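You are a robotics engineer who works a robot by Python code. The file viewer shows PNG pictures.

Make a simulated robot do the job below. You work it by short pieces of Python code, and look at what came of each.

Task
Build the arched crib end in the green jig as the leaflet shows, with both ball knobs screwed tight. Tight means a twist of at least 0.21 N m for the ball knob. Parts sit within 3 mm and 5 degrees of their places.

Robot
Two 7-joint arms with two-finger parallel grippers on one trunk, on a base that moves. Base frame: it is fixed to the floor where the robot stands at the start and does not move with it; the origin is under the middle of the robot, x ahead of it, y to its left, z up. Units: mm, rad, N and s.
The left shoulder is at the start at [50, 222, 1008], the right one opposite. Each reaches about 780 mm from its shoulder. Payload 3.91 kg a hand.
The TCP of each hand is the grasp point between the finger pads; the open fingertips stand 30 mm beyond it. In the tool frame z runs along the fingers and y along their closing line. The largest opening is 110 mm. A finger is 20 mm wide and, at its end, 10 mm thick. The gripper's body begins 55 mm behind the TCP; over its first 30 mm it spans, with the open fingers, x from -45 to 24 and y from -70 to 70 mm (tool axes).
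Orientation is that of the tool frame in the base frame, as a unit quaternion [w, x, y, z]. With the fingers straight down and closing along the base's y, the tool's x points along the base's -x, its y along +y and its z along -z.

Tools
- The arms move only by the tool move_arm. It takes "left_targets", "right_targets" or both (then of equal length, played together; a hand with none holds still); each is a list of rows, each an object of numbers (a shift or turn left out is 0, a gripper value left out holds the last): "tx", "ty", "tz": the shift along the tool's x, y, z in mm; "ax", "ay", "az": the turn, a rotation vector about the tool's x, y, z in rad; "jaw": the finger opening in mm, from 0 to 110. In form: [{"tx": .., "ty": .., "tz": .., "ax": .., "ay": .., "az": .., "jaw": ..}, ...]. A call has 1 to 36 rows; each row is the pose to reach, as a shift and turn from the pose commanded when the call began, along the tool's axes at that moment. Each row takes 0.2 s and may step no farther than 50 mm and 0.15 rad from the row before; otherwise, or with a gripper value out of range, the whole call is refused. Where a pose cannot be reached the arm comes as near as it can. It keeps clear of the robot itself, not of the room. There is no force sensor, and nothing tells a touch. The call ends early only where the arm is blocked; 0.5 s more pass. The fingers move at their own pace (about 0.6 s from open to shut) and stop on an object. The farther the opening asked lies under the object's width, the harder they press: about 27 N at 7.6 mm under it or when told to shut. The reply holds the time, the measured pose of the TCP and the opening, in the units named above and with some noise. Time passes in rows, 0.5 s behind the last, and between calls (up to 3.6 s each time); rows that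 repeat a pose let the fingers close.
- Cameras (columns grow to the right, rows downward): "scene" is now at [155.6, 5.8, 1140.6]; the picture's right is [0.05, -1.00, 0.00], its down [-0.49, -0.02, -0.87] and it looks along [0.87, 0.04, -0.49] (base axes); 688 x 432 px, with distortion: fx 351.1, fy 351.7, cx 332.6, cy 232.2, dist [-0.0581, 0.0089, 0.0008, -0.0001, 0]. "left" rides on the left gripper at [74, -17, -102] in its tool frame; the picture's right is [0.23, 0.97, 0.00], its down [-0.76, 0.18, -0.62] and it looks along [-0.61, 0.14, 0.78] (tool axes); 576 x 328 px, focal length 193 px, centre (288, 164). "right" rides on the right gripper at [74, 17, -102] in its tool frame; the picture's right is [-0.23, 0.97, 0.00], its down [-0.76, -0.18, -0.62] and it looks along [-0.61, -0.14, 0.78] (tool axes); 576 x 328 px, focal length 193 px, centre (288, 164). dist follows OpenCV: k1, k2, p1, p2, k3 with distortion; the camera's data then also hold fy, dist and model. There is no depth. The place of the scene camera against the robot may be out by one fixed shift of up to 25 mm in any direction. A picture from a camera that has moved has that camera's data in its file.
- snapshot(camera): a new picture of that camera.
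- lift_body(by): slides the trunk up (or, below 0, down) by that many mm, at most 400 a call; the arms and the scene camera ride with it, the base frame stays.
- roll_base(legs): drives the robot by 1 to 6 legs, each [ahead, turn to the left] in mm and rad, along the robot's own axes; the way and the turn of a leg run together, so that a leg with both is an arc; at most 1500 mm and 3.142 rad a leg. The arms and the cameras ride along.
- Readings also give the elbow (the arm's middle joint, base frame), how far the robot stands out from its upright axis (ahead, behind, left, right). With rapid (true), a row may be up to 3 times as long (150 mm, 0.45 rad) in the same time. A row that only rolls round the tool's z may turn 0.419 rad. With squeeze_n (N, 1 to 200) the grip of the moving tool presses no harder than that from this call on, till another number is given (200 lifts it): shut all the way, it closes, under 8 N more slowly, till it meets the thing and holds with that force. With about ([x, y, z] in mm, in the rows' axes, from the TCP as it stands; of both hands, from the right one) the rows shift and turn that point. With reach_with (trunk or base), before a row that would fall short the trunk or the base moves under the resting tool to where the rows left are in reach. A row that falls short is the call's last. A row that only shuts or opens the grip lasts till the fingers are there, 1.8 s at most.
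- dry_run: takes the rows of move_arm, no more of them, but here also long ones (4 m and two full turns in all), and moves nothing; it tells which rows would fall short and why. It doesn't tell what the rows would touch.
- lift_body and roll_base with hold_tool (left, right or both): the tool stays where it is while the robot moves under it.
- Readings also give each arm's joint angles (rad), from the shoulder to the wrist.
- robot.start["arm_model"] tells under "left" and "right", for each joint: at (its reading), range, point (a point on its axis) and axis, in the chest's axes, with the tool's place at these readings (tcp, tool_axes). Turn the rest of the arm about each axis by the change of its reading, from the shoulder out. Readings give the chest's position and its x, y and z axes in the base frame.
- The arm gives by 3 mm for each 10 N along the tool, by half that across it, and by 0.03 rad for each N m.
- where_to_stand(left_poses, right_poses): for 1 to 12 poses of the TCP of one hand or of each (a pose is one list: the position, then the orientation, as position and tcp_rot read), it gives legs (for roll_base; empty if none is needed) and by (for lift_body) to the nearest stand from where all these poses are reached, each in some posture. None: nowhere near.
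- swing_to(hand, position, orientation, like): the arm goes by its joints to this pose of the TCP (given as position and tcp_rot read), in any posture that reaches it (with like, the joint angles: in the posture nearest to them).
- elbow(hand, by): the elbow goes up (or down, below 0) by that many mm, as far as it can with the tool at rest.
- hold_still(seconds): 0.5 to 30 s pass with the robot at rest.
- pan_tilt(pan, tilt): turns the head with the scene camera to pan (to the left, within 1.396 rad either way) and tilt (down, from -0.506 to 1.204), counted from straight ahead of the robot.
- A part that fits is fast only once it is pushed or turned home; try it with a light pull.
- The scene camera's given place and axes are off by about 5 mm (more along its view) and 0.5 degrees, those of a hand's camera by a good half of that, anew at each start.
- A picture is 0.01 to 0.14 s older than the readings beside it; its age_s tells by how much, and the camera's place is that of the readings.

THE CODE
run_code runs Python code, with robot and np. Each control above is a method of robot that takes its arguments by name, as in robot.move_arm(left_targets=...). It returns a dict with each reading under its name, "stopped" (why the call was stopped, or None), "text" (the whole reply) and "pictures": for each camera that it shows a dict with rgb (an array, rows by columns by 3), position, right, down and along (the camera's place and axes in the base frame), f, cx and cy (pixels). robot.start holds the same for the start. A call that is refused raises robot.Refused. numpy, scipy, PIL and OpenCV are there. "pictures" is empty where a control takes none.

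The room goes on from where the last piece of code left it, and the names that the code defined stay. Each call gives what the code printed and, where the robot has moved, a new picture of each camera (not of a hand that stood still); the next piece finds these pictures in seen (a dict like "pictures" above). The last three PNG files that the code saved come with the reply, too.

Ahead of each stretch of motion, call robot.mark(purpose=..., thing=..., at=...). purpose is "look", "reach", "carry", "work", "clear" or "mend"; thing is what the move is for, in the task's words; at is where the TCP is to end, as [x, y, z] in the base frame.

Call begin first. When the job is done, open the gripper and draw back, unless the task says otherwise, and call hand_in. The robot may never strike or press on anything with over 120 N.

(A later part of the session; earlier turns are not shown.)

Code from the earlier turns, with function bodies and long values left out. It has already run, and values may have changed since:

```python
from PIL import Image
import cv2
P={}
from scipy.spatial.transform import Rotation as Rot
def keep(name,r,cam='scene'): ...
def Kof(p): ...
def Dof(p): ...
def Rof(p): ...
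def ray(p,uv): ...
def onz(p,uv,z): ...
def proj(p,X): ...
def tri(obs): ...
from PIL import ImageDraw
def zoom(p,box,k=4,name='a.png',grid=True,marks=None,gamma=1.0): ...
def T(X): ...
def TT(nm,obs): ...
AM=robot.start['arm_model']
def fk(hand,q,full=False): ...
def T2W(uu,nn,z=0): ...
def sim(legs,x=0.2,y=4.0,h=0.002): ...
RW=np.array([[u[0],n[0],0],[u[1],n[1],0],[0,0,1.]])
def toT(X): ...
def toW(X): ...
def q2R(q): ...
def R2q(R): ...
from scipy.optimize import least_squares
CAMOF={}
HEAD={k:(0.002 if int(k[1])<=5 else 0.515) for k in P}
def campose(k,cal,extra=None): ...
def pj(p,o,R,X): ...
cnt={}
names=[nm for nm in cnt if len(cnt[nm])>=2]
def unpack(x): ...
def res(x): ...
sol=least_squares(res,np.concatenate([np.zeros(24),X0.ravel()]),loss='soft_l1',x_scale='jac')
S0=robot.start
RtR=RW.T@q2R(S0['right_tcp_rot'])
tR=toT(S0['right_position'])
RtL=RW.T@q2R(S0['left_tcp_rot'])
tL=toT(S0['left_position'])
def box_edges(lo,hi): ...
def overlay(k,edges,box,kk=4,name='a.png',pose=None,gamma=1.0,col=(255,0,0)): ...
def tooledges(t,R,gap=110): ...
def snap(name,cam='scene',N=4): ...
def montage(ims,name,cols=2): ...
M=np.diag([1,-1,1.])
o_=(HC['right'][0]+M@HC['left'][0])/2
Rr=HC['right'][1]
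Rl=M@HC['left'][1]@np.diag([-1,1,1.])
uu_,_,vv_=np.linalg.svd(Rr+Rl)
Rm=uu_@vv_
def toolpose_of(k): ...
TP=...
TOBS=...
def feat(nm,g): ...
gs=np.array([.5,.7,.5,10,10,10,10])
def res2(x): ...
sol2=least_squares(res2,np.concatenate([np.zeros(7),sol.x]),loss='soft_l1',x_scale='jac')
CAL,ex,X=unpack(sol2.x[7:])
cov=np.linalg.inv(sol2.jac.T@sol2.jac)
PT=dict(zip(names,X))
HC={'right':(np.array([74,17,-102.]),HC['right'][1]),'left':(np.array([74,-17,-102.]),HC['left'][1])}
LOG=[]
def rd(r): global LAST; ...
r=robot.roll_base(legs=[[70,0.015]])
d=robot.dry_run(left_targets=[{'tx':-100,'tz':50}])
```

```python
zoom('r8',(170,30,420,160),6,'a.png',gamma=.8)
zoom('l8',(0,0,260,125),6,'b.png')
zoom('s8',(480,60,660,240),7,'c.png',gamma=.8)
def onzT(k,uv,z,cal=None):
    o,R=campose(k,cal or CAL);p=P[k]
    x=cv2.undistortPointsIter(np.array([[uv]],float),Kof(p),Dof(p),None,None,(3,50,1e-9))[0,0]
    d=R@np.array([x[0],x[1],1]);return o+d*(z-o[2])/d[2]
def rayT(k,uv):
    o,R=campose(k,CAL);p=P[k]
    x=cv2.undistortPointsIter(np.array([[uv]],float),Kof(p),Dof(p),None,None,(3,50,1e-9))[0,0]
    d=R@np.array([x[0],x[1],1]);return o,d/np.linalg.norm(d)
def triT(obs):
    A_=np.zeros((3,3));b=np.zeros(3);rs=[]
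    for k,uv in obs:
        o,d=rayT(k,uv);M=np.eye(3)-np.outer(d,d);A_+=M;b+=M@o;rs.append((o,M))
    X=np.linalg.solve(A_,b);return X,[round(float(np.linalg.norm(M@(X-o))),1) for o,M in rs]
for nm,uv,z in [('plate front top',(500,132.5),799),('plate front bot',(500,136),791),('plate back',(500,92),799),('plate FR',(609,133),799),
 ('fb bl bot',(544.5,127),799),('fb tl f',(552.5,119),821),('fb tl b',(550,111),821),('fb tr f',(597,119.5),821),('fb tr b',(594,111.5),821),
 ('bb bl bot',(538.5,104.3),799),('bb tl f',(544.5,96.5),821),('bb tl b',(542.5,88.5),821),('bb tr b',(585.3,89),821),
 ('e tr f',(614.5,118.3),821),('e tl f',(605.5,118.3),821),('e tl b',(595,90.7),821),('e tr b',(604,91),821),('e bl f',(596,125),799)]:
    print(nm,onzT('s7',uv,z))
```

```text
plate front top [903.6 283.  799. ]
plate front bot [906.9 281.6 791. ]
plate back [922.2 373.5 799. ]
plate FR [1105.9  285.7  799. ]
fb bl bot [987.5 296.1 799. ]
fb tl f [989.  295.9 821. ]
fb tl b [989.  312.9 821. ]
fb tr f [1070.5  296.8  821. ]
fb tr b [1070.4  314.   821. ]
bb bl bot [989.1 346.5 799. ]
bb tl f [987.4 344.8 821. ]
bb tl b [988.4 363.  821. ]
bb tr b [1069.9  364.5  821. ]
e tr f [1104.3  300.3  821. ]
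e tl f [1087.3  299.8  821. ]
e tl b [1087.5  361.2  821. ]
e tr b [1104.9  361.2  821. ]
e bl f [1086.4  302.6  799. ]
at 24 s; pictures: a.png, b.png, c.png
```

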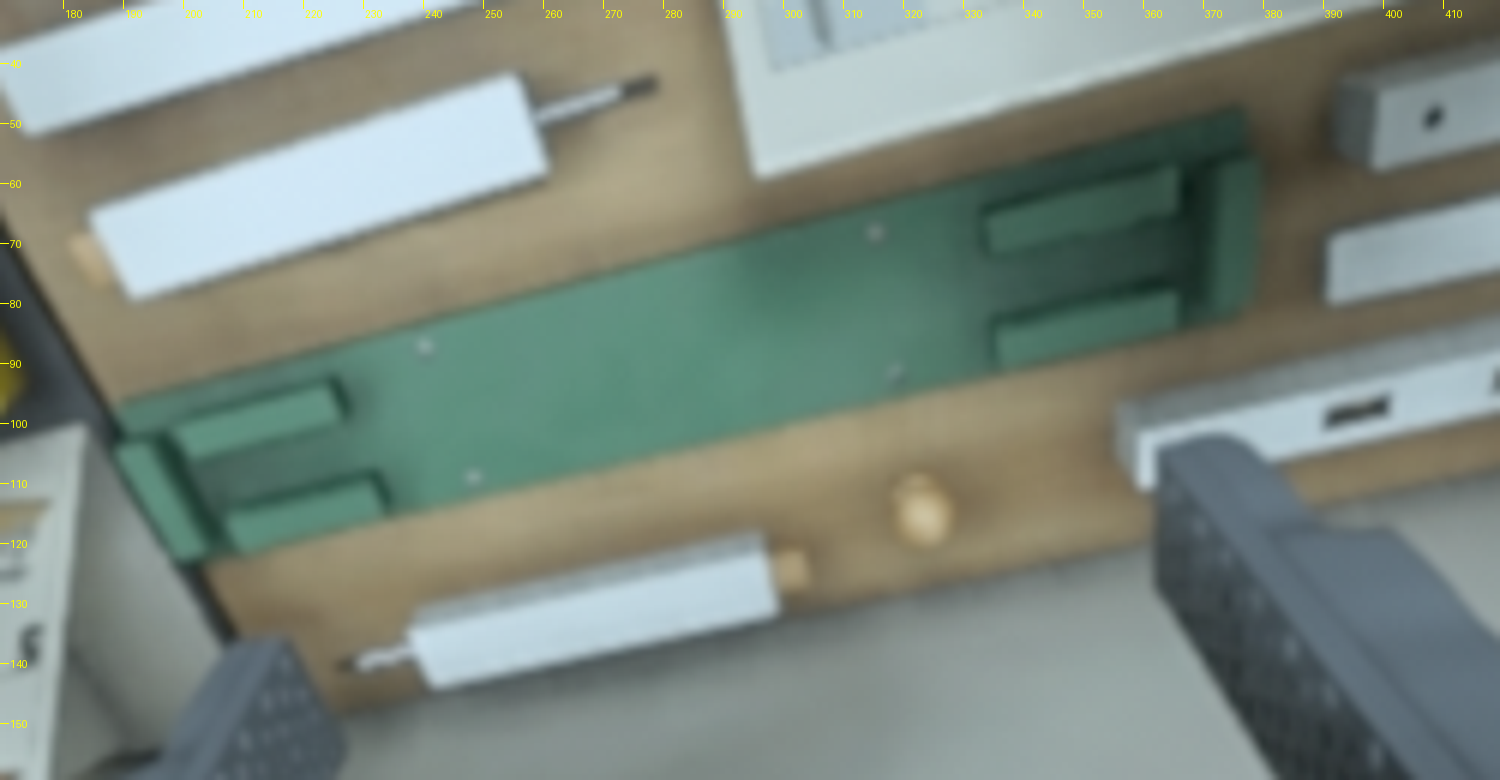

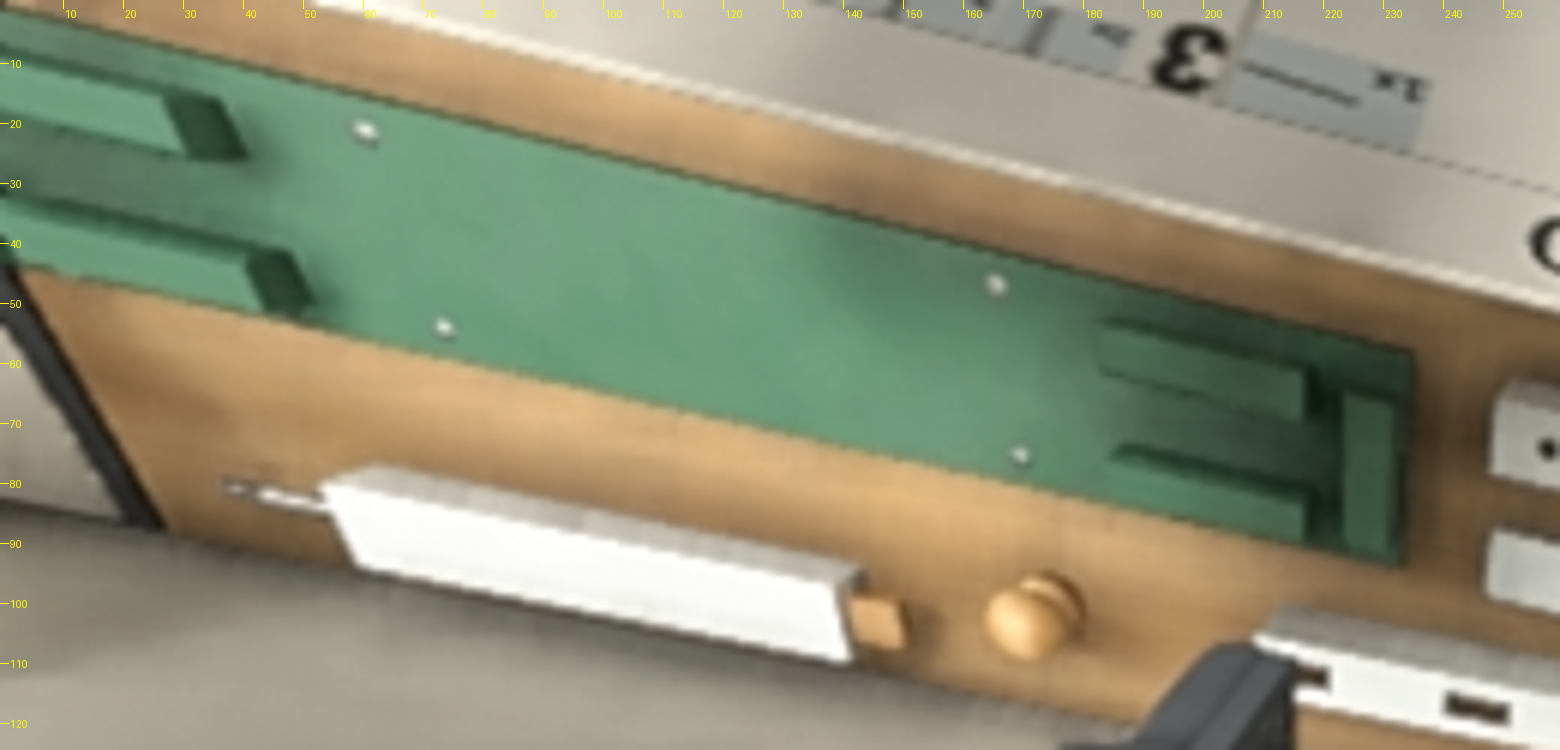

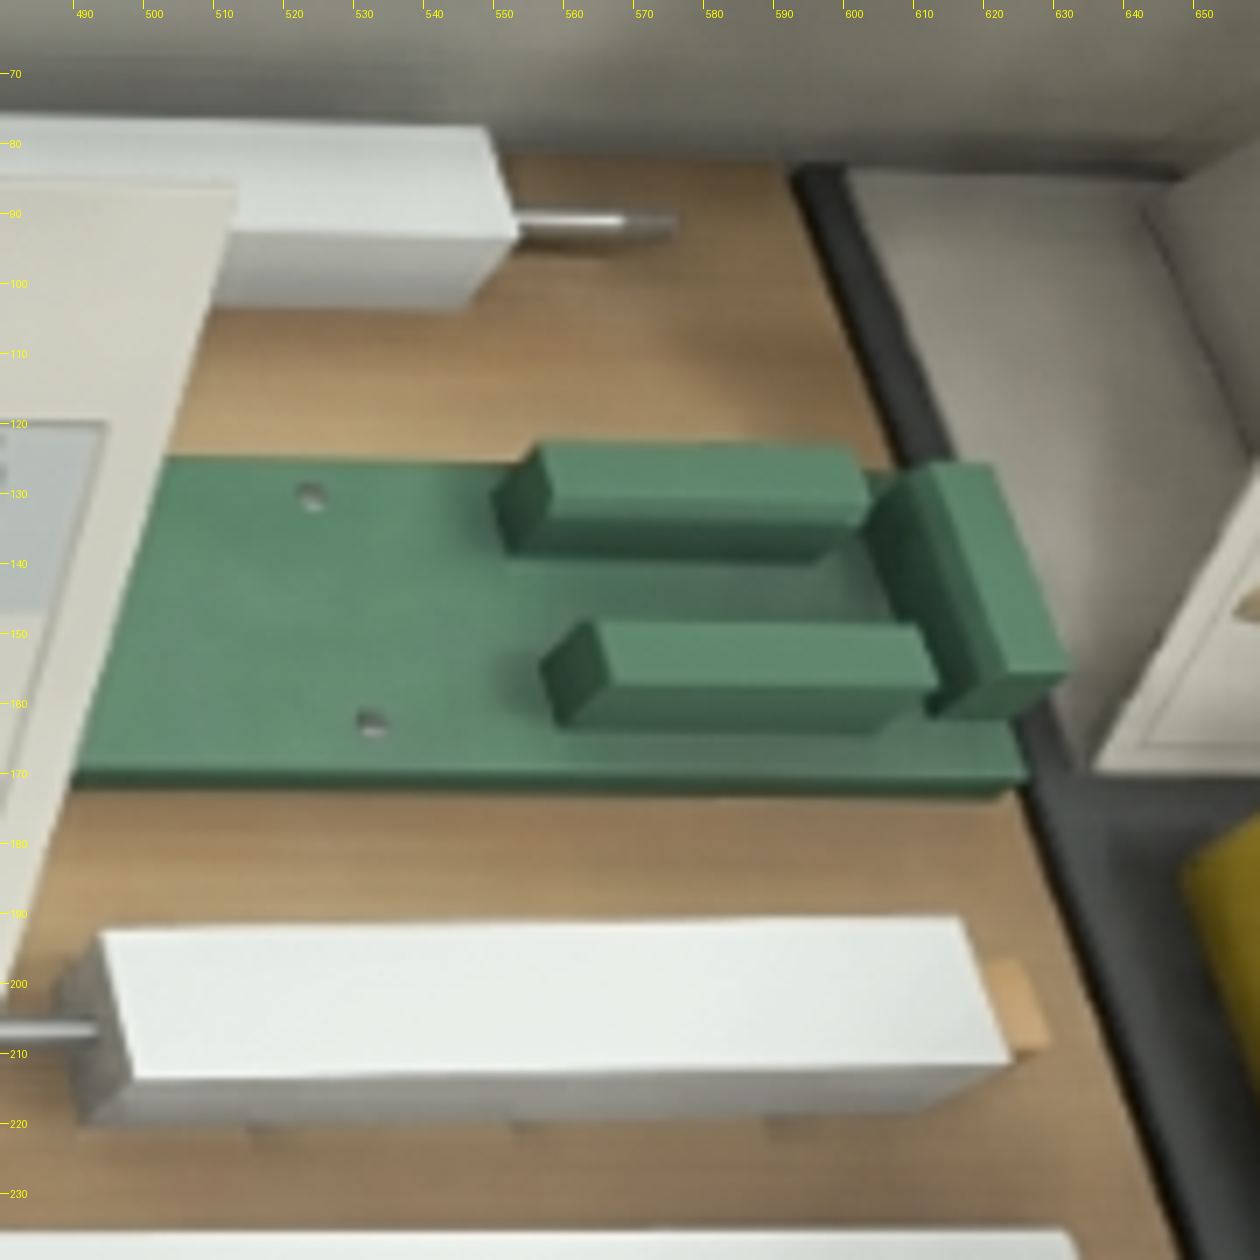

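```python
src=r'''
from scipy.ndimage import map_coordinates, gaussian_filter
def Rz(a): c,s=np.cos(a),np.sin(a);return np.array([[c,-s,0],[s,c,0],[0,0,1.]])
def Ry(a): c,s=np.cos(a),np.sin(a);return np.array([[c,0,s],[0,1,0],[-s,0,c]])
def Rx(a): c,s=np.cos(a),np.sin(a);return np.array([[1,0,0],[0,c,-s],[0,s,c]])
def RV(v): return cv2.Rodrigues(np.array(v,float))[0]
def rv(R): return Rot.from_matrix(R).as_rotvec()
class Rec(dict):
    def __getitem__(s,k): s.used.add(k);return dict.__getitem__(s,k)
def par(k,v,s):
    PAR[k]=float(v);PRI[k]=(float(v),float(s))
def v3(p,k,a='xyz'): return np.array([p[k+c] for c in a])
def tool_of(k,h,p):
    # tool pose of hand h when picture k was taken
    kk=PIC[k]['hand'][h]
    t,R=toolpose_of(kk)
    return t+v3(p,kk+'.','xyz'),RV(v3(p,kk+'.','abc'))@R
def cam_of(k,p):
    c=CAMOF[k]
    if c=='scene':
        R=RW.T@Rof(P[k]);o=toT(P[k]['position'])
        o=o+R@v3(p,c+'.')+RW.T@Rz(HEAD.get(k,0.525))@v3(p,'shift.')+v3(p,k+'.')
        R=RV(v3(p,k+'.','abc'))@R@RV(v3(p,c+'.','abc'))
    else:
        t,Rt=tool_of(k,c,p);oc,Rc=HC[c]
        o=t+Rt@(oc+Rc@v3(p,c+'.'));R=Rt@Rc@RV(v3(p,c+'.','abc'))
    st=PIC[k].get('stand')
    if st:
        Re=Rz(p[st+'.c']);c0=np.array([600,-200,0.]);o=Re@(o-c0)+c0+np.array([p[st+'.x'],p[st+'.y'],0]);R=Re@R
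    return o,R
def addpic(k,inst,stand=None,hand=None,occ=None,gap=None):
    c=CAMOF[k];hand=dict(hand or {})
    if c!='scene': hand[c]=k
    PIC[k]={'inst':list(inst),'stand':stand,'hand':hand,'occ':list(occ or []),'gap':gap or {},'meas':[],'pts':PIC.get(k,{}).get('pts',[])}
    for a in 'xyz':
        if k+'.'+a not in PAR: par(k+'.'+a,0,SIGT)
    for a in 'abc':
        if k+'.'+a not in PAR: par(k+'.'+a,0,SIGR)
CORN=np.array([[x,y,z] for x in(0,1) for y in(0,1) for z in(0,1)])
EIDX=[(i,j) for i in range(8) for j in range(i+1,8) if bin(i^j).count('1')==1]
EI=np.array(EIDX)
def bx(lo,hi,m=True): return (np.array(lo,float),np.array(hi,float),m)
def geom(inst,k,p):
    shape,posef=INST[inst];t,R=posef(p,k);boxes,extra=SHAPE[shape[0]](p,*shape[1:])
    E=[(lo+CORN*(hi-lo))[EI] for lo,hi,m in boxes if m]
    if len(extra): E.append(np.array([e[:2] for e in extra],float))
    E=np.concatenate(E) if E else np.zeros((0,2,3))
    return E@R.T+t,boxes,extra,t,R
def enormals(boxes,extra):
    N=[]
    for lo,hi,m in boxes:
        if not m: continue
        for i,j in EIDX:
            ns=[]
            for ax in range(3):
                if CORN[i][ax]==CORN[j][ax]:
                    v=np.zeros(3);v[ax]=1 if CORN[i][ax] else -1;ns.append(v)
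            N.append(ns)
    for e in extra: N.append([np.array(x,float) for x in e[2:]])
    return N
def hits(o,X,t,R,lo,hi,eps=0.4):
    oo=(o-t)@R;d=(X-t)@R-oo;d=np.where(np.abs(d)<1e-9,1e-9,d)
    a=(lo+eps-oo)/d;b=(hi-eps-oo)/d
    t0=np.minimum(a,b).max(1);t1=np.maximum(a,b).min(1)
    return (t0<t1)&(t0<1)&(t1>0)
def gripboxes(gap,g=0):
    B=[bx([-30,-60-g,-112],[25+g*.3,60+g,-54.5+g*.3]),bx([-45,-45,-260],[45,45,-125])]
    for s in(1,-1):
        y=sorted([s*(gap/2-g),s*(gap/2+10+g)]);B.append(bx([-10-g,y[0],-5],[10+g,y[1],30+g]))
        y=sorted([s*(gap/2-g),s*(gap/2+17+g)]);B.append(bx([-11-g,y[0],-56],[11+g,y[1],8+g]))
    return B
def undist(p,uv):
    uv=np.array(uv,float).reshape(-1,1,2)
    return cv2.undistortPointsIter(uv,Kof(p),Dof(p),None,None,(3,50,1e-9))[:,0]
def measure(k,rng=2.5,only=None,minsep=3.0,ming=6):
    pic=PIC[k];p=P[k];o,R=cam_of(k,PAR);H,W=p['rgb'].shape[:2]
    img=gaussian_filter(p['rgb'].astype(float),(0.5,0.5,0))
    occ=[];G={}
    for i in pic['inst']+pic['occ']:
        G[i]=geom(i,k,PAR);E,boxes,extra,t,Ro=G[i]
        occ+=[(t,Ro,lo,hi) for lo,hi,m in boxes]
    for h in pic['hand']:
        t,Rt=tool_of(k,h,PAR);occ+=[(t,Rt,lo,hi) for lo,hi,m in gripboxes(pic['gap'].get(h,110),2)]
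    S=[]
    for i in pic['inst']+pic['occ']:
        E,boxes,extra,t,Ro=G[i];N=enormals(boxes,extra)
        for j,(a,b) in enumerate(E):
            ff=[float((o-a)@(Ro@nn))/np.linalg.norm(o-(a+b)/2) for nn in N[j]]
            if max(ff)<0.0: continue
            s=np.linspace(0,1,400);X=a+np.outer(s,b-a);c=(X-o)@R
            ok=(c[:,2]>20)&(np.abs(c[:,0])<1.6*c[:,2])&(np.abs(c[:,1])<1.0*c[:,2])
            if ok.sum()<3: continue
            X=X[ok];uv=pj(p,o,R,X);L=np.r_[0,np.cumsum(np.linalg.norm(np.diff(uv,axis=0),axis=1))]
            if L[-1]<4.5: continue
            idx=np.searchsorted(L,np.linspace(1.7,L[-1]-1.7,max(2,int(L[-1]/1.5))));idx=np.clip(idx,1,len(L)-2)
            tg=uv[idx+1]-uv[idx-1];tg/=np.linalg.norm(tg,axis=1)[:,None];X=X[idx];uv=uv[idx]
            vis=(uv[:,0]>4)&(uv[:,0]<W-5)&(uv[:,1]>4)&(uv[:,1]<H-5)
            for tt,RR,lo,hi in occ:
                if vis.any(): vis&=~hits(o,X,tt,RR,lo,hi)
            v2=vis.copy();v2[1:]&=vis[:-1];v2[:-1]&=vis[1:]
            if v2.sum()<2: continue
            top=max(float((Ro@nn)[2]) for nn in N[j])>0.5
            S.append((i,j,uv[v2],tg[v2],top,min(ff)<0))
    out=[]
    for si,(i,j,uv,tg,top,sil) in enumerate(S):
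        if i not in pic['inst'] or (only and i not in only): continue
        keep_=np.ones(len(uv),bool)
        for sj,(i2,j2,uv2,tg2,top2,sil2) in enumerate(S):
            if sj==si or abs(tg2[0]@tg[0])<0.8: continue
            dd=np.linalg.norm(uv[:,None]-uv2[None],axis=2).min(1)
            if i2==i and top and not top2: continue
            keep_&=dd>minsep
        uv=uv[keep_];tg=tg[keep_]
        if len(uv)<2: continue
        nr=np.stack([-tg[:,1],tg[:,0]],1);ss=np.arange(-rng-1,rng+1.01,0.25)
        pts=uv[:,None]+ss[None,:,None]*nr[:,None]
        pr=np.stack([map_coordinates(img[...,c],[pts[...,1],pts[...,0]],order=3,mode='nearest') for c in range(3)],-1) if False else cv2.remap(img.astype(np.float32),pts[...,0].astype(np.float32),pts[...,1].astype(np.float32),cv2.INTER_CUBIC,borderMode=cv2.BORDER_REPLICATE)
        g=pr[:,4:]-pr[:,:-4];sm=ss[2:-2];gm=np.linalg.norm(g,axis=2)/np.sqrt(3)
        off=[];sg=[];us=[]
        for q in range(len(uv)):
            m=int(np.argmax(gm[q]*np.exp(-0.5*(sm/(1.2*rng))**2)))
            while 0<m<len(sm)-1 and gm[q,m+1]>gm[q,m]: m+=1
            while 0<m<len(sm)-1 and gm[q,m-1]>gm[q,m]: m-=1
            if m<=0 or m>=len(sm)-1 or gm[q,m]<ming: continue
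            y0,y1,y2=gm[q,m-1:m+2];off.append(sm[m]+0.25*0.5*(y0-y2)/(y0-2*y1+y2-1e-9));sg.append(g[q,m].mean());us.append(q)
        if len(us)<max(2,0.5*len(uv)): continue
        off=np.array(off);us=np.array(us);sg=np.array(sg)
        ng=1 if len(us)<10 else 2 if len(us)<60 else 3
        for part in np.array_split(np.arange(len(us)),ng):
            x=(uv[us[part]]-uv[us[part]].mean(0))@tg[us[part[0]]];y=off[part]
            md=np.median(y);w=np.abs(y-md)<0.8
            if w.sum()<max(2,0.6*len(y)): continue
            sd=np.std(y[w]);pm=(uv[us[part]]+y[:,None]*nr[us[part]])[w]
            xm=undist(p,pm).mean(0);gg=np.median(sg[part])
            out.append((i,j,xm,np.sqrt(0.15**2+(sd**2+0.2**2)/w.sum()+(1.5/max(abs(gg),5))**2),np.clip(gg/60,-1,1),pm))
    pic['meas']=out if not only else [m for m in pic['meas'] if m[0] not in only]+out
    return len(out)
def picres(k,p):
    pic=PIC[k];o,R=cam_of(k,p);f=P[k]['f'];out=[]
    by={}
    for m in pic['meas']: by.setdefault(m[0],[]).append(m)
    for i,ms in by.items():
        E=geom(i,k,p)[0][[m[1] for m in ms]];c=(E-o)@R
        l=np.cross(c[:,0],c[:,1]);l/=np.linalg.norm(l[:,:2],axis=1)[:,None]
        x=np.array([m[2] for m in ms]);d=(l[:,0]*x[:,0]+l[:,1]*x[:,1]+l[:,2])*f
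        out.append((d+p['bias.'+CAMOF[k]]*np.array([m[4] for m in ms]))/np.array([m[3] for m in ms]))
    for fn,uv,s in pic['pts']:
        out.append((pj(P[k],o,R,fn(p,k))[0]-np.array(uv))/s)
    return np.concatenate(out) if out else np.zeros(0)
def solve(pics,free=None,it=4,verbose=True):
    global COV,COVK
    for _ in range(it):
        blocks=[];keys={}
        for k in pics:
            rp=Rec(PAR);rp.used=set();r0=picres(k,rp)
            if not len(r0): continue
            ks=[x for x in sorted(rp.used) if free is None or free(x)];q=dict(PAR);J=np.zeros((len(r0),len(ks)))
            for c,x in enumerate(ks):
                h=min(PRI[x][1]*0.01,0.01);q[x]+=h;J[:,c]=(picres(k,q)-r0)/h;q[x]=PAR[x];keys.setdefault(x,len(keys))
            blocks.append((ks,J,r0))
        n_=len(keys);Hh=np.zeros((n_,n_));g=np.zeros(n_)
        for x,c in keys.items(): Hh[c,c]+=1/PRI[x][1]**2;g[c]+=(PAR[x]-PRI[x][0])/PRI[x][1]**2
        H0,g0=Hh,g;dx=np.zeros(n_)
        for inner in range(6):
            Hh=H0.copy();g=g0.copy()
            for ks,J,r0 in blocks:
                ix=[keys[x] for x in ks];rr=r0+J@dx[ix];sc=2.0 if inner>0 else max(2.0,1.5*np.median(np.abs(rr)));w=1/(1+(rr/sc)**2)
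                Hh[np.ix_(ix,ix)]+=J.T@(J*w[:,None]);g[ix]+=J.T@(w*r0)
            dx=-np.linalg.solve(Hh,g)
        for x,c in keys.items(): PAR[x]+=dx[c]
    COV=np.linalg.inv(Hh);COVK=keys
    if verbose: print('fit:',{k:(len(picres(k,PAR)),round(float(np.median(np.abs(picres(k,PAR)))),2)) for k in pics if len(picres(k,PAR))})
def show(*pre):
    for pf in pre:
        o=[]
        for x in PAR:
            if x.startswith(pf):
                s=np.sqrt(COV[COVK[x],COVK[x]]) if x in COVK else float('nan');m=1000 if PRI[x][1]<0.2 else 1
                o.append(f"{x[len(pf):]}={PAR[x]*m:.1f}{'m' if m>1 else ''}({s*m:.1f})")
        print(pf,' '.join(o))
def view(k,box=None,kk=3,name='a.png',gamma=1.0,lines=True,dots=True):
    p=P[k];box=box or (0,0,p['rgb'].shape[1],p['rgb'].shape[0])
    im=zoom(k,box,kk,None,gamma=gamma);d=ImageDraw.Draw(im);o,R=cam_of(k,PAR);pic=PIC[k]
    if lines:
        occ=[]
        for i in pic['inst']+pic['occ']:
            E,boxes,extra,t,Ro=geom(i,k,PAR);occ+=[(t,Ro,lo,hi) for lo,hi,m in boxes]
        for i in pic['inst']+pic['occ']:
            for a,b in geom(i,k,PAR)[0]:
                X=np.linspace(a,b,max(3,int(np.linalg.norm(a-b)/2)));c=(X-o)@R
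                vis=(c[:,2]>20)&(np.abs(c[:,0])<1.6*c[:,2])&(np.abs(c[:,1])<1.0*c[:,2])
                for tt,RR,lo,hi in occ: vis&=~hits(o,X,tt,RR,lo,hi)
                uv=(pj(p,o,R,X)-np.array(box[:2])+.5)*kk
                for q in range(len(X)-1):
                    if vis[q] and vis[q+1]: d.line([tuple(uv[q]),tuple(uv[q+1])],fill=(255,0,0))
    if dots:
        for m in pic['meas']:
            for x,y in (m[5]-np.array(box[:2])+.5)*kk: d.ellipse([x-1,y-1,x+1,y+1],fill=(0,80,255))
    if name: im.save(name)
    return im
def rect(x0,x1,y0,y1,z,nz=1):
    c=[(x0,y0,z),(x1,y0,z),(x1,y1,z),(x0,y1,z)];return [(c[i],c[(i+1)%4],(0,0,nz)) for i in range(4)]
# shapes: local x along the part, origin at the middle of the underside
def sh_table(p):
    L,W=p['table.L']/2,p['table.W']/2;return [bx([-L,-W,-25],[L,W,0],False)],rect(-L,L,-W,W,0)
def sh_slat(p,c):
    L=p['slat.L'+c]/2;w=p['slat.w']/2;return [bx([-L,-w,0],[L,w,p['slat.t']])],[]
def sh_post(p):
    L=p['post.L']/2;w=p['post.w']/2;h=p['post.h']
    return [bx([-L,-w,0],[L,w,h]),bx([L,-p['post.tw']/2,h/2-p['post.tt']/2],[L+p['post.tl'],p['post.tw']/2,h/2+p['post.tt']/2]),bx([-L-p['post.sl'],-3,h/2-3],[-L,3,h/2+3],False)],[]
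def sh_rail(p):
    L=p['rail.L']/2;w=p['rail.w']/2;h=p['rail.h'];ex=[]
    for i in range(-3,4):
        x=i*p['rail.p'] if abs(i)<3 else np.sign(i)*p['rail.pe'];l=(p['rail.sl'] if abs(i)<3 else p['rail.el'])/2;s=(p['rail.sw'] if abs(i)<3 else p['rail.ew'])/2
        ex+=rect(x-l,x+l,-s,s,h)
    return [bx([-L,-w,0],[L,w,h])],ex
def sh_jig(p):
    L=p['jig.L']/2;W=p['jig.W']/2;t=p['jig.t'];h=p['jig.h'];B=[bx([-L,-W,0],[L,W,t])]
    for s in(1,-1):
        x=sorted([s*p['jig.b0'],s*p['jig.b1']])
        for s2 in(1,-1):
            y=sorted([s2*p['jig.g']/2,s2*p['jig.go']/2]);B.append(bx([x[0],y[0],t],[x[1],y[1],h]))
        x=sorted([s*p['jig.e0'],s*p['jig.e1']]);B.append(bx([x[0],-p['jig.ew']/2,t],[x[1],p['jig.ew']/2,h]))
    return B,[]
def sh_box(p,*B): return [bx(lo,hi,False) for lo,hi in B],[]
SHAPE={'table':sh_table,'slat':sh_slat,'post':sh_post,'rail':sh_rail,'jig':sh_jig,'box':sh_box}
def lying(name,shape,uu,nn,yaw,s=5):
    par(name+'.u',uu,s);par(name+'.n',nn,s);par(name+'.yaw',yaw,0.05)
    INST[name]=(shape,lambda p,k:(np.array([p[name+'.u'],p[name+'.n'],p['table.z']]),Rz(p[name+'.yaw'])))
def inpart(inst,f):
    def fn(p,k):
        t,R=INST[inst][1](p,k);return t+R@np.array(f(p),float)
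    return fn
'''
open('/tmp/lib.py','w').write(src);exec(src)
PAR={};PRI={};PIC={};INST={};SIGT=0.4;SIGR=0.001
for c,st,sr in[('scene',(3,3,5),.006),('left',(1.8,1.8,2.5),.004),('right',(1.8,1.8,2.5),.004)]:
    for i,a in enumerate('xyz'): par(c+'.'+a,0,st[i]);PAR[c+'.'+a]=CAL[c][i]
    for i,a in enumerate('abc'): par(c+'.'+a,0,sr);PAR[c+'.'+a]=CAL[c][3+i]
    par('bias.'+c,0,0.3)
for i,a in enumerate('xyz'): par('shift.'+a,0,12);PAR['shift.'+a]=CAL['scene'][6+i]
for st in('st1','st2'): par(st+'.x',0,5);par(st+'.y',0,5);par(st+'.c',0,.005)
PAR['st1.x'],PAR['st1.y'],PAR['st1.c']=ex
for k,v in dict(z=792,L=1110,W=480).items(): par('table.'+k,v,10)
for k,v in dict(Ls=246,Lm=281,Ll=292,w=30,t=10).items(): par('slat.'+k,v,4)
for k,v in dict(L=200,w=37,h=28,tw=24,tt=10,tl=20,sl=68).items(): par('post.'+k,v,4)
for k,v in dict(L=500,w=28,h=43,p=75.2,pe=228,sl=31,sw=11,el=25,ew=11).items(): par('rail.'+k,v,4)
for k,v in dict(L=550,W=90,t=8,h=29,b0=157.5,b1=239,g=31,go=67,e0=256,e1=273,ew=61,su=110,sn=32).items(): par('jig.'+k,v,4)
lying('tab',('table',),557,242,0.009);lying('J',('jig',),830.5,327.5,0.012)
lying('Rail',('rail',),363,409.8,0.017)
lying('R1',('slat','s'),927,37.5,0);lying('R2',('slat','l'),948,92.5,0.005);lying('R3',('slat','m'),936,150,0.012)
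lying('L1',('slat','s'),204,193,0.015);lying('L2',('slat','m'),379,356,-0.006)
lying('P1',('post',),956.5,213.5,0.028);lying('P2',('post',),903,446,np.pi)
lb=np.array([553,46,792.]);ang=np.arctan2(1060-792,204-46)
INST['leaf']=(('box',([-216,-4,-4],[217,316,3])),lambda p,k:(lb,Rz(0.017)@Rx(ang)))
INST['leafb']=(('box',([-214,0,0],[214,196,5]),([-150,60,0],[150,190,100])),lambda p,k:(lb,Rz(0.017)))
INST['archo']=(('box',([-252,-16,0],[252,16,46]),([-150,-16,20],[150,16,80]),([-90,-16,40],[90,16,108])),lambda p,k:(np.array([268.5,289,792.]),Rz(0.016)))
INST['kn1o']=(('box',([-18,-18,0],[18,18,52])),lambda p,k:(np.array([227.5,123,792.]),np.eye(3)))
ALL=['tab','J','Rail','R1','R2','R3','L1','L2','P1','P2'];OCC=['leaf','leafb','archo','kn1o']
HEAD['s8']=0.525
for k,st in [('r6','st2'),('l6','st2'),('r8',None),('l8',None),('s6','st2'),('s7','st2'),('s8',None),('l0','st1'),('r0','st1'),('l5','st1'),('r5','st1')]: addpic(k,ALL,st,occ=OCC)
addpic('s0',ALL,'st1',{'left':'l0','right':'r0'},OCC);addpic('s1',[],'st1',{'left':'l0','right':'r0'},OCC);addpic('s5',ALL,'st1',{'left':'l5','right':'r5'},OCC)
for i,(v,s) in enumerate(zip(sol2.x[:7],gs)): par(f'g.{i}',0,s);PAR[f'g.{i}']=v
def toolfeat(h,nm):
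    def fn(p,k):
        t,R=tool_of(k,h,p);X=t+R@feat(nm,[p[f'g.{i}'] for i in range(7)]);st=PIC[k].get('stand')
        if st:
            c0=np.array([600,-200,0.]);X=Rz(p[st+'.c'])@(X-c0)+c0+np.array([p[st+'.x'],p[st+'.y'],0])
        return X
    return fn
for k,h,ob in TOBS:
    for nm,uv in ob.items(): PIC[k]['pts'].append((toolfeat(h,nm),uv,0.4 if k[0]!='s' else 0.7))
def screw(a,b): return inpart('J',lambda p:(a*p['jig.su'],b*p['jig.sn'],p['jig.t']+0.5))
for k,a,b,uv in [('s7',1,-1,(520.1,126.7)),('s7',1,1,(511.7,97.1)),('s6',1,-1,(511.7,252.9)),('s6',1,1,(500.1,224.9)),('s8',1,-1,(532.7,162.9)),('s8',1,1,(524,130.4)),('r6',1,-1,(251.2,111.7)),('r6',1,1,(258,129)),('r6',-1,1,(323.8,113)),('l6',1,1,(88.3,85.2)),('l6',-1,1,(175,102.3)),('r8',1,-1,(240.3,87.2)),('r8',1,1,(248.3,109)),('r8',-1,-1,(315.5,68.2)),('r8',-1,1,(318.8,91.5)),('l8',1,-1,(60.5,21.3)),('l8',1,1,(73.6,54.2)),('l8',-1,-1,(165.5,47)),('l8',-1,1,(169.5,75.4))]:
    PIC[k]['pts'].append((screw(a,b),uv,0.35))
import time;t0=time.time()
PICS=list(PIC)
for rng in(3,2,1.5):
    for k in PICS: measure(k,rng)
    solve(PICS,it=1)
print(time.time()-t0)
show('scene.','shift.','left.','right.','bias.','st','table.','slat.','post.','rail.','jig.','tab.','J.','Rail.','R1.','R2.','R3.','L1.','L2.','P1.','P2.')
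view('r8',(130,0,576,170),3,'a.png');view('l8',(0,0,450,180),3,'b.png');view('s8',(440,60,688,360),4,'c.png')
```

```text
fit: {'r6': (111, 0.52), 'l6': (91, 0.77), 'r8': (112, 0.7), 'l8': (79, 0.79), 's6': (116, 0.41), 's7': (120, 0.46), 's8': (116, 0.62), 'l0': (7, 0.34), 'r0': (7, 0.32), 'l5': (29, 1.35), 'r5': (13, 0.78), 's0': (56, 0.66), 's1': (14, 0.56), 's5': (51, 0.31)}
fit: {'r6': (113, 0.52), 'l6': (91, 0.69), 'r8': (111, 0.73), 'l8': (82, 0.79), 's6': (120, 0.43), 's7': (120, 0.4), 's8': (121, 0.53), 'l0': (6, 0.38), 'r0': (7, 0.04), 'l5': (30, 0.99), 'r5': (12, 0.72), 's0': (58, 0.64), 's1': (14, 0.5), 's5': (52, 0.27)}
fit: {'r6': (113, 0.58), 'l6': (92, 0.7), 'r8': (113, 0.67), 'l8': (82, 0.84), 's6': (118, 0.41), 's7': (121, 0.39), 's8': (119, 0.53), 'l0': (8, 0.61), 'r0': (9, 0.21), 'l5': (31, 0.88), 'r5': (13, 0.67), 's0': (57, 0.58), 's1': (14, 0.49), 's5': (56, 0.26)}
35.113131523132324
scene. x=1.4(1.3) y=2.3(0.8) z=1.0(0.8) a=2.8m(0.6) b=5.2m(0.8) c=-3.7m(0.8)
shift. x=12.0(0.7) y=-4.8(1.3) z=-7.3(1.0)
left. x=-1.4(0.1) y=-0.7(0.3) z=-1.2(0.6) a=1.3m(0.9) b=2.9m(0.8) c=0.0m(0.8)
right. x=0.1(0.1) y=2.5(0.3) z=-1.3(0.6) a=-1.2m(0.9) b=-4.1m(0.8) c=0.9m(0.8)
bias. scene=0.2(0.0) left=0.2(0.0) right=0.5(0.0)
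st 1.x=-2.5(0.9) 1.y=0.4(0.8) 1.c=-1.0m(0.8) 2.x=0.0(0.5) 2.y=0.0(0.4) 2.c=0.0m(0.7)
table. z=793.5(0.8) L=1109.5(1.3) W=478.6(0.7)
slat. Ls=248.0(0.3) Lm=280.0(0.4) Ll=292.8(0.4) w=29.6(0.1) t=11.9(0.1)
post. L=200.9(0.3) w=35.7(0.1) h=27.2(0.2) tw=21.0(0.3) tt=11.1(0.5) tl=19.5(0.2) sl=68.0(4.0)
rail. L=500.7(0.9) w=27.6(0.2) h=41.7(0.2) p=75.5(0.3) pe=229.3(0.7) sl=32.0(0.7) sw=12.5(0.8) el=24.1(0.8) ew=12.4(0.9)
jig. L=545.6(0.8) W=90.0(0.2) t=10.9(0.2) h=33.2(0.2) b0=155.7(0.2) b1=236.0(0.3) g=31.9(0.2) go=68.0(0.2) e0=252.7(0.3) e1=271.2(0.4) ew=59.8(0.2) su=110.1(0.2) sn=32.5(0.2)
tab. u=557.5(0.4) n=239.7(0.5) yaw=4.9m(1.0)
J. u=832.6(0.5) n=322.9(0.6) yaw=5.9m(1.0)
Rail. u=365.0(0.6) n=410.7(0.7) yaw=9.1m(1.2)
R1. u=928.3(0.5) n=35.8(0.6) yaw=-5.8m(1.2)
R2. u=949.3(0.5) n=90.0(0.6) yaw=2.8m(1.1)
R3. u=936.5(0.5) n=147.9(0.6) yaw=4.3m(1.2)
L1. u=206.2(0.7) n=193.3(0.6) yaw=9.1m(1.5)
L2. u=380.1(0.5) n=355.6(0.6) yaw=-15.0m(1.8)
P1. u=959.8(0.5) n=212.2(0.6) yaw=26.4m(1.2)
P2. u=904.3(0.6) n=443.8(0.7) yaw=3148.0m(1.6)
at 24 s; pictures: a.png, b.png, c.png
```

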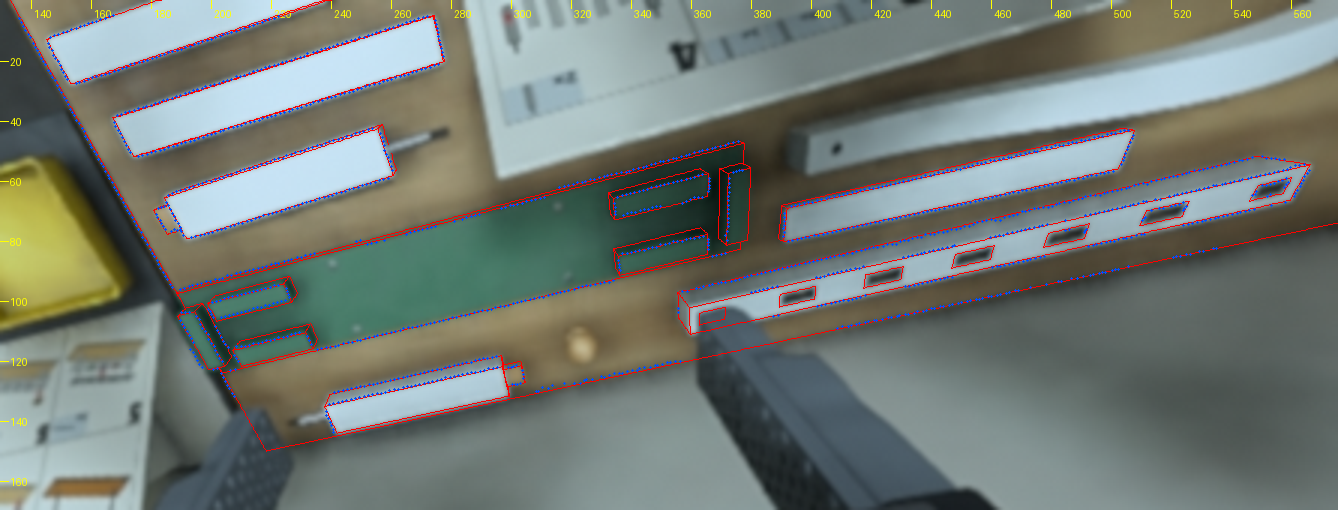

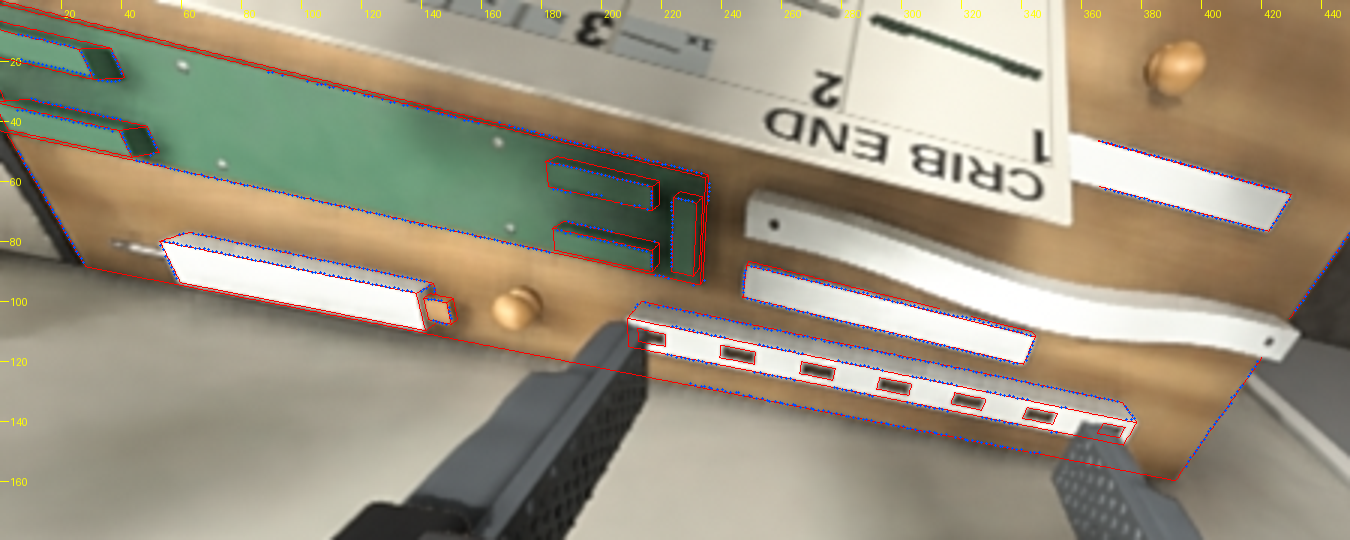

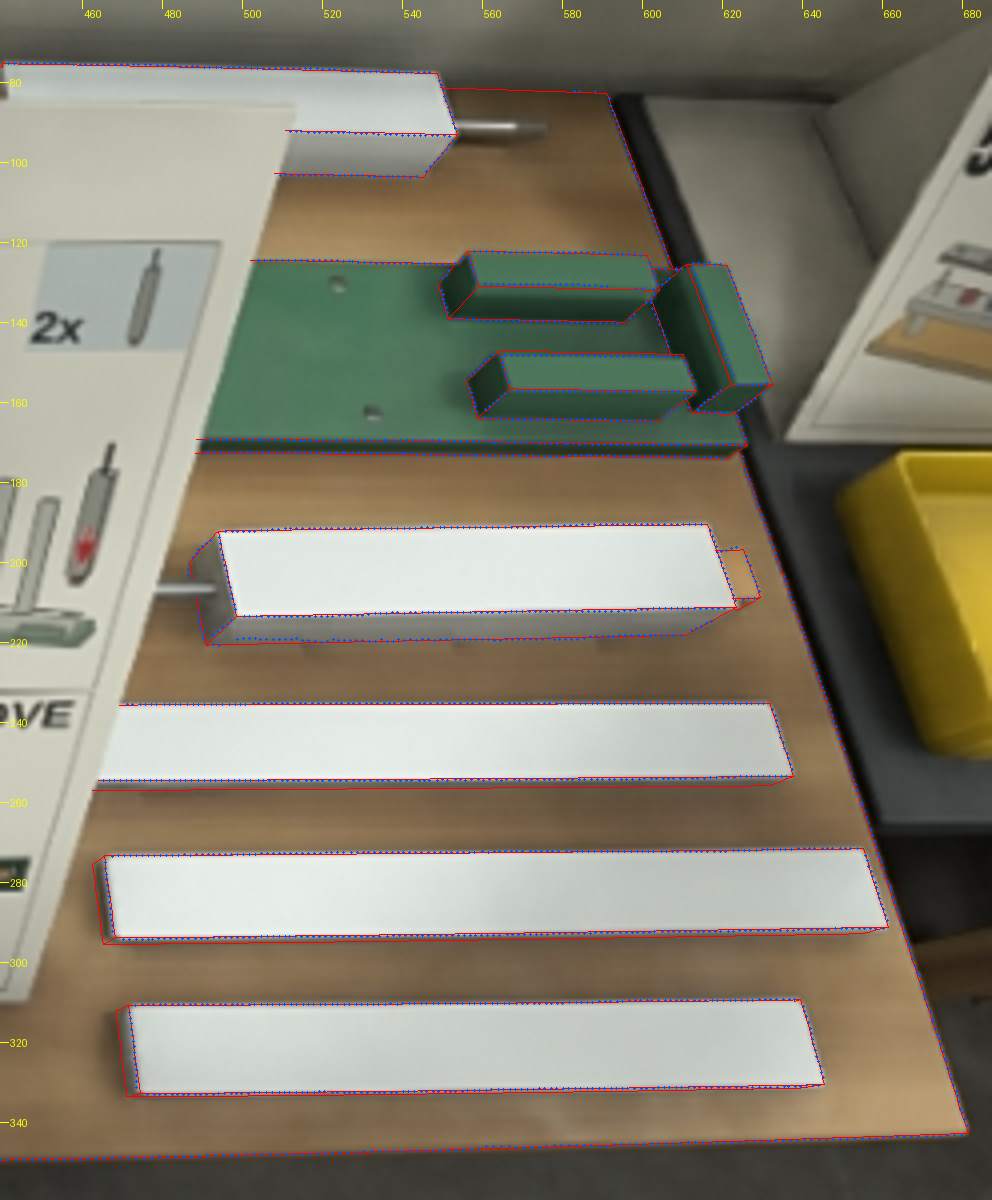

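```python
src2=r'''
from scipy.spatial.transform import Slerp
HANDS=('left','right')
def meas_pose(h,r=None):
    r=r or LAST;return toT(r[h+'_position']),RW.T@q2R(r[h+'_tcp_rot'])
def frame(z,x):
    z=np.array(z,float);z/=np.linalg.norm(z);x=np.array(x,float);x=x-z*(x@z);x/=np.linalg.norm(x);return np.array([x,np.cross(z,x),z]).T
def D(a): return np.radians(a)
def down(camdeg): return frame([0,0,-1],[np.cos(D(camdeg)),np.sin(D(camdeg)),0])
def dense(start,wps,blend=0.0):
    pts=[start]+[(np.array(w[0],float),w[1],w[2] if len(w)>2 else None,w[3] if len(w)>3 else 1.0) for w in wps]
    T_=[];R_=[];J_=[];S_=[];s=0;j0=start[2]
    for a,b in zip(pts[:-1],pts[1:]):
        j1=j0 if b[2] is None else b[2];w=rv(a[1].T@b[1])
        c=max(np.linalg.norm(b[0]-a[0])/46,np.linalg.norm(w)/0.14,abs(j1-j0)/45,0.05)/b[3];m=max(2,int(c*12))
        for f in np.arange(m)/m:
            T_.append(a[0]+f*(b[0]-a[0]));R_.append(a[1]@RV(w*f));J_.append(j0+f*(j1-j0));S_.append(s+f*c)
        s+=c;j0=j1
    T_.append(pts[-1][0]);R_.append(pts[-1][1]);J_.append(j0);S_.append(s)
    return np.array(S_),np.array(T_),np.array(R_),np.array(J_)
def sample(dn,N,blend):
    S_,T_,R_,J_=dn;L=S_[-1];tt=np.arange(1,N+1)/N;e=min(1.2/N,0.45)
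    f=np.where(tt<e,tt**2/(2*e*(1-e)),np.where(tt>1-e,1-(1-tt)**2/(2*e*(1-e)),(tt-e/2)/(1-e)));out=[]
    for s in f*L:
        b=min(blend,s,L-s);ss=s+np.linspace(-b,b,9)
        t=np.array([np.interp(ss,S_,T_[:,c]).mean() for c in range(3)])
        Rm=np.array([[np.interp(ss,S_,R_[:,i,j]).mean() for j in range(3)] for i in range(3)]);a,_,c=np.linalg.svd(Rm)
        out.append((t,a@c,float(np.interp(s,S_,J_))))
    return out
def plan(left=None,right=None,blend=0.9,N=None):
    dn={h:dense((CMD[h][0],CMD[h][1],JAW[h]),w) for h,w in(('left',left),('right',right)) if w}
    N=N or int(np.ceil(max(d[0][-1] for d in dn.values())+1.2))
    return {h:sample(d,N,blend) for h,d in dn.items()}
def torows(h,ps,base=None):
    t0,R0=base or CMD[h];rows=[]
    for t,R,j in ps:
        d=R0.T@(t-t0);w=rv(R0.T@R)
        rows.append(dict(tx=float(d[0]),ty=float(d[1]),tz=float(d[2]),ax=float(w[0]),ay=float(w[1]),az=float(w[2]),jaw=float(np.clip(j,0,110))))
    return rows
def dry(pl):
    a={}
    for h in pl:
        ps=pl[h];idx=np.unique(np.linspace(0,len(ps)-1,min(len(ps),36)).round().astype(int));a[h+'_targets']=torows(h,[ps[i] for i in idx])
    t=robot.dry_run(**a)['text'];print('dry:',t);return t.startswith('every row')
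def run(pl,quiet=False,**kw):
    N=len(next(iter(pl.values())));i=0
    while i<N:
        j=min(N,i+36)
        for h in pl:
            acc=0
            for q in range(i,j):
                if np.linalg.norm(rv(CMD[h][1].T@pl[h][q][1]))>2.95: j=min(j,q);break
        r=robot.move_arm(**{h+'_targets':torows(h,pl[h][i:j]) for h in pl},**kw)
        for h in pl: CMD[h]=(pl[h][j-1][0].copy(),pl[h][j-1][1].copy());JAW[h]=pl[h][j-1][2]
        i=j;bad=bool(r['stopped']) or any(not l.startswith(KNOWN) for l in r['text'].split('\n'))
        if i>=N or bad:
            rd(r,list(pl),quiet)
            if bad: print('CHECK: the call may have ended early; commanded pose must be re-taken')
            return r
KNOWN=('t:','left_','right_','trunk travel','robot x','stands','chest','head pan')
def rd(r,hs=HANDS,quiet=False):
    global LAST
    LAST=r;LOG.append({k:v for k,v in r.items() if k!='pictures'})
    for l in r['text'].split('\n'):
        if not l.startswith(KNOWN): print('  !!',l)
    if r['stopped']: print('  !! stopped',r['stopped'])
    if not quiet: print('t',r['t'],'chest',toT(r['chest position']))
    for h in hs:
        t,R=meas_pose(h,r)
        print(h,t,'err',t-CMD[h][0],'mrad',rv(R@CMD[h][1].T)*1000,'gap',r[h+'_finger_gap'],*(() if quiet else ('elbow',toT(r[h+'_elbow']),'q',[round(x,2) for x in r[h+'_joint angles']])))
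def chest(r=None):
    r=r or LAST;return toT(r['chest position']),RW.T@np.array(r['chest axes']).T
def ik(h,q,t,R,ch,it=30):
    tc=ch[1].T@(t-ch[0]);Rc=ch[1].T@R;q=np.array(q,float);rg=np.array(AM[h]['range'])
    for _ in range(it):
        p,Rt,pts,axs=fk(h,q,True);e=np.r_[(tc-p)/300,rv(Rc@Rt.T)]
        if np.linalg.norm(e)<1e-3: break
        J=np.vstack([np.cross(axs,p-pts).T/300,axs.T]);W=np.ones(7)
        for _2 in range(3):
            dq=W*((J*W).T@np.linalg.solve((J*W)@(J*W).T+1e-3*np.eye(6),e))
            v=(q+dq<rg[:,0])|(q+dq>rg[:,1])
            if not (v&(W>0.01)).any(): break
            W[v]=1e-3
        q=np.clip(q+dq*min(1,0.3/np.abs(dq).max()),rg[:,0],rg[:,1])
    return q,np.linalg.norm(e)
def sdbox(X,t,R,lo,hi):
    x=(X-t)@R;d=np.maximum(lo-x,x-hi);return np.linalg.norm(np.maximum(d,0),axis=1)+np.minimum(d.max(1),0)
def surf(lo,hi,st=10):
    g=[np.linspace(lo[i],hi[i],max(2,int((hi[i]-lo[i])/st)+1)) for i in range(3)];X=np.stack(np.meshgrid(*g),-1).reshape(-1,3)
    return X[((X==np.array(lo))|(X==np.array(hi))).any(1)]
HOUS=np.vstack([surf([-45,-58,-115],[25,58,-55])])
def handpts(h,gap):
    s=-17 if h=='left' else 17
    F=[]
    for g in(1,-1):
        y=sorted([g*gap/2,g*(gap/2+10)]);F.append(surf([-10,y[0],5],[10,y[1],30],5))
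        y=sorted([g*gap/2,g*(gap/2+16)]);F.append(surf([-10,y[0],-70],[10,y[1],5],8))
    return {'fing':np.vstack(F),'hous':HOUS,'cam':surf([30,s-22,-122],[92,s+22,-85])}
def obstacles(skip=()):
    O=[('wall',np.array([557,479,0.]),Rz(0.005),np.array([-2e3,0,0]),np.array([2e3,500,3e3])),
       ('leaf2',np.array([1128,283,790.]),Rx(ang),np.array([0,0,-4.]),np.array([430,316,3.])),('leaf2',np.array([1128,283,790.]),np.eye(3),np.array([0,0,0.]),np.array([430,190,6.])),
       ('leaf2',np.array([1128,283,790.]),np.eye(3),np.array([60,60,0.]),np.array([430,190,110.])),
       ('tray',np.array([0,0,0.]),np.eye(3),np.array([1120,135,700.]),np.array([1300,270,828.])),('tab2',np.array([0,0,0.]),np.eye(3),np.array([1115,100,700.]),np.array([2300,480,795.]))]
    for i in ROOM:
        if i in skip: continue
        E,boxes,extra,t,R=geom(i,None,PAR);O+=[(i,t,R,lo,hi) for lo,hi,m in boxes]
    return O
def check(pl,skip=(),held=None,thr=25,ch=None,q0=None):
    O=obstacles(skip);ch=ch or chest();res={}
    for h in pl:
        q=np.array((q0 or {}).get(h,LAST[h+'_joint angles']));worst={};emax=0;qs=[]
        prev=None;seq=[]
        for ps in pl[h]:
            if prev is not None: seq.append(((prev[0]+ps[0])/2,prev[1]@RV(rv(prev[1].T@ps[1])/2),(prev[2]+ps[2])/2))
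            seq.append(ps);prev=ps
        for i,(t,R,j) in enumerate(seq):
            q,e=ik(h,q,t,R,ch);emax=max(emax,e);qs.append(q);p,Rt,pts,axs=fk(h,q,True);W=pts@ch[1].T+ch[0]
            parts={k:(v@R.T+t,0) for k,v in handpts(h,max(j,GAPMIN.get(h,0))).items()}
            parts['upper']=(np.linspace(W[1],W[3],12),58);parts['fore']=(np.linspace(W[3],W[5],14),50);parts['wrist']=(np.linspace(t-R[:,2]*190,t-R[:,2]*150,3),48)
            if held and h in held: parts['held']=(held[h]@R.T+t,0)
            for nm,(X,rad) in parts.items():
                for on,ot,oR,lo,hi in O:
                    d=sdbox(X,ot,oR,lo,hi).min()-rad
                    if d<thr and d<worst.get((nm,on),(1e9,))[0]: worst[(nm,on)]=(round(float(d),1),i/2)
        qs=np.array(qs);res[h]=q
        print(h,'rows',len(pl[h]),'ikerr %.3f'%emax,'end q',[round(float(x),2) for x in q],'elbow',W[3],'reach %.0f'%np.linalg.norm(W[5]-W[1]),'| J6 max %.2f'%np.abs(qs[:,5]).max(),'J7 %.2f..%.2f'%(qs[:,6].min(),qs[:,6].max()))
        print('   near:',{f'{a}-{b}':v for (a,b),v in sorted(worst.items(),key=lambda x:x[1])})
    return res
def mark(purpose,thing,at): robot.mark(purpose=purpose,thing=thing,at=[round(float(x),1) for x in toW(at)])
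'''
open('/tmp/lib2.py','w').write(src2);exec(src2)
GAPMIN={}
INST['kn2o']=(('box',([-16,-16,0],[16,16,50])),lambda p,k:(KN2,np.eye(3)))
b2,e=triT([('r6',(328,134.5)),('r8',(323.3,115.2)),('l8',(170.7,102.7))]);print('knob2',b2,e)
KN2=np.array([b2[0],b2[1],793.5])
ROOM=ALL+OCC+['kn2o']
CMD={};JAW={'left':110,'right':110}
for h,k in(('left','l8'),('right','r8')):
    t1,R1=meas_pose(h);t2,R2=toolpose_of(k);print(h,t1-t2,rv(R1@R2.T)*1000)
    CMD[h]=((t1+t2)/2,R2@RV(rv(R2.T@R1)/2))
ry=PAR['Rail.yaw']
RLg=Rz(ry)@Ry(D(-30))@down(0);print(RLg)
pg=np.array([PAR['Rail.u'],PAR['Rail.n'],0])+Rz(ry)@np.array([-58,0,831.])
RRh=Rz(.006)@Ry(D(32))@down(180)
pl=plan(left=[(pg+[0,-45,230],Rz(ry)@Ry(D(-25))@down(-20),60),(pg+[0,-8,90],RLg,46)])
check(pl);dry(pl)
pl=plan(left=[(pg+[0,-45,230],Rz(ry)@Ry(D(-25))@down(-20),60),(pg+[0,-8,90],RLg,46),(pg,RLg,46)])
check(pl);dry(pl)
```

```text
knob2 [718.3 425.6 815.7] [1.0, 1.0, 1.9]
left [0.6 1.6 0.8] [1.4 1.8 0.3]
right [-0.2 -0.2 -2. ] [ 1.2 -0.4  1.8]
[[ 0.9  0.   0.5]
 [ 0.  -1.   0. ]
 [ 0.5  0.  -0.9]]
left rows 14 ikerr 0.001 end q [1.23, 0.79, -1.48, 0.97, -1.14, 1.25, -1.54] elbow [ 180.3  124.4 1162. ] reach 536 | J6 max 1.93 J7 -1.87..-1.52
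   near: {'hous-wall': (17.6, 13.0)}
dry: every row is in reach
left rows 16 ikerr 0.001 end q [1.09, 0.56, -1.46, 0.54, -1.09, 1.21, -1.8] elbow [ 237.3  147.7 1115.2] reach 575 | J6 max 1.93 J7 -1.87..-1.52
   near: {'fing-L2': (5.8, 15.0), 'fing-tab': (6.5, 15.0), 'fing-Rail': (7.5, 14.0), 'hous-wall': (9.6, 15.0), 'fore-wall': (18.1, 15.0), 'wrist-wall': (19.9, 15.0), 'hous-Rail': (21.0, 15.0)}
dry: every row is in reach
at 24 s; pictures: scene
```

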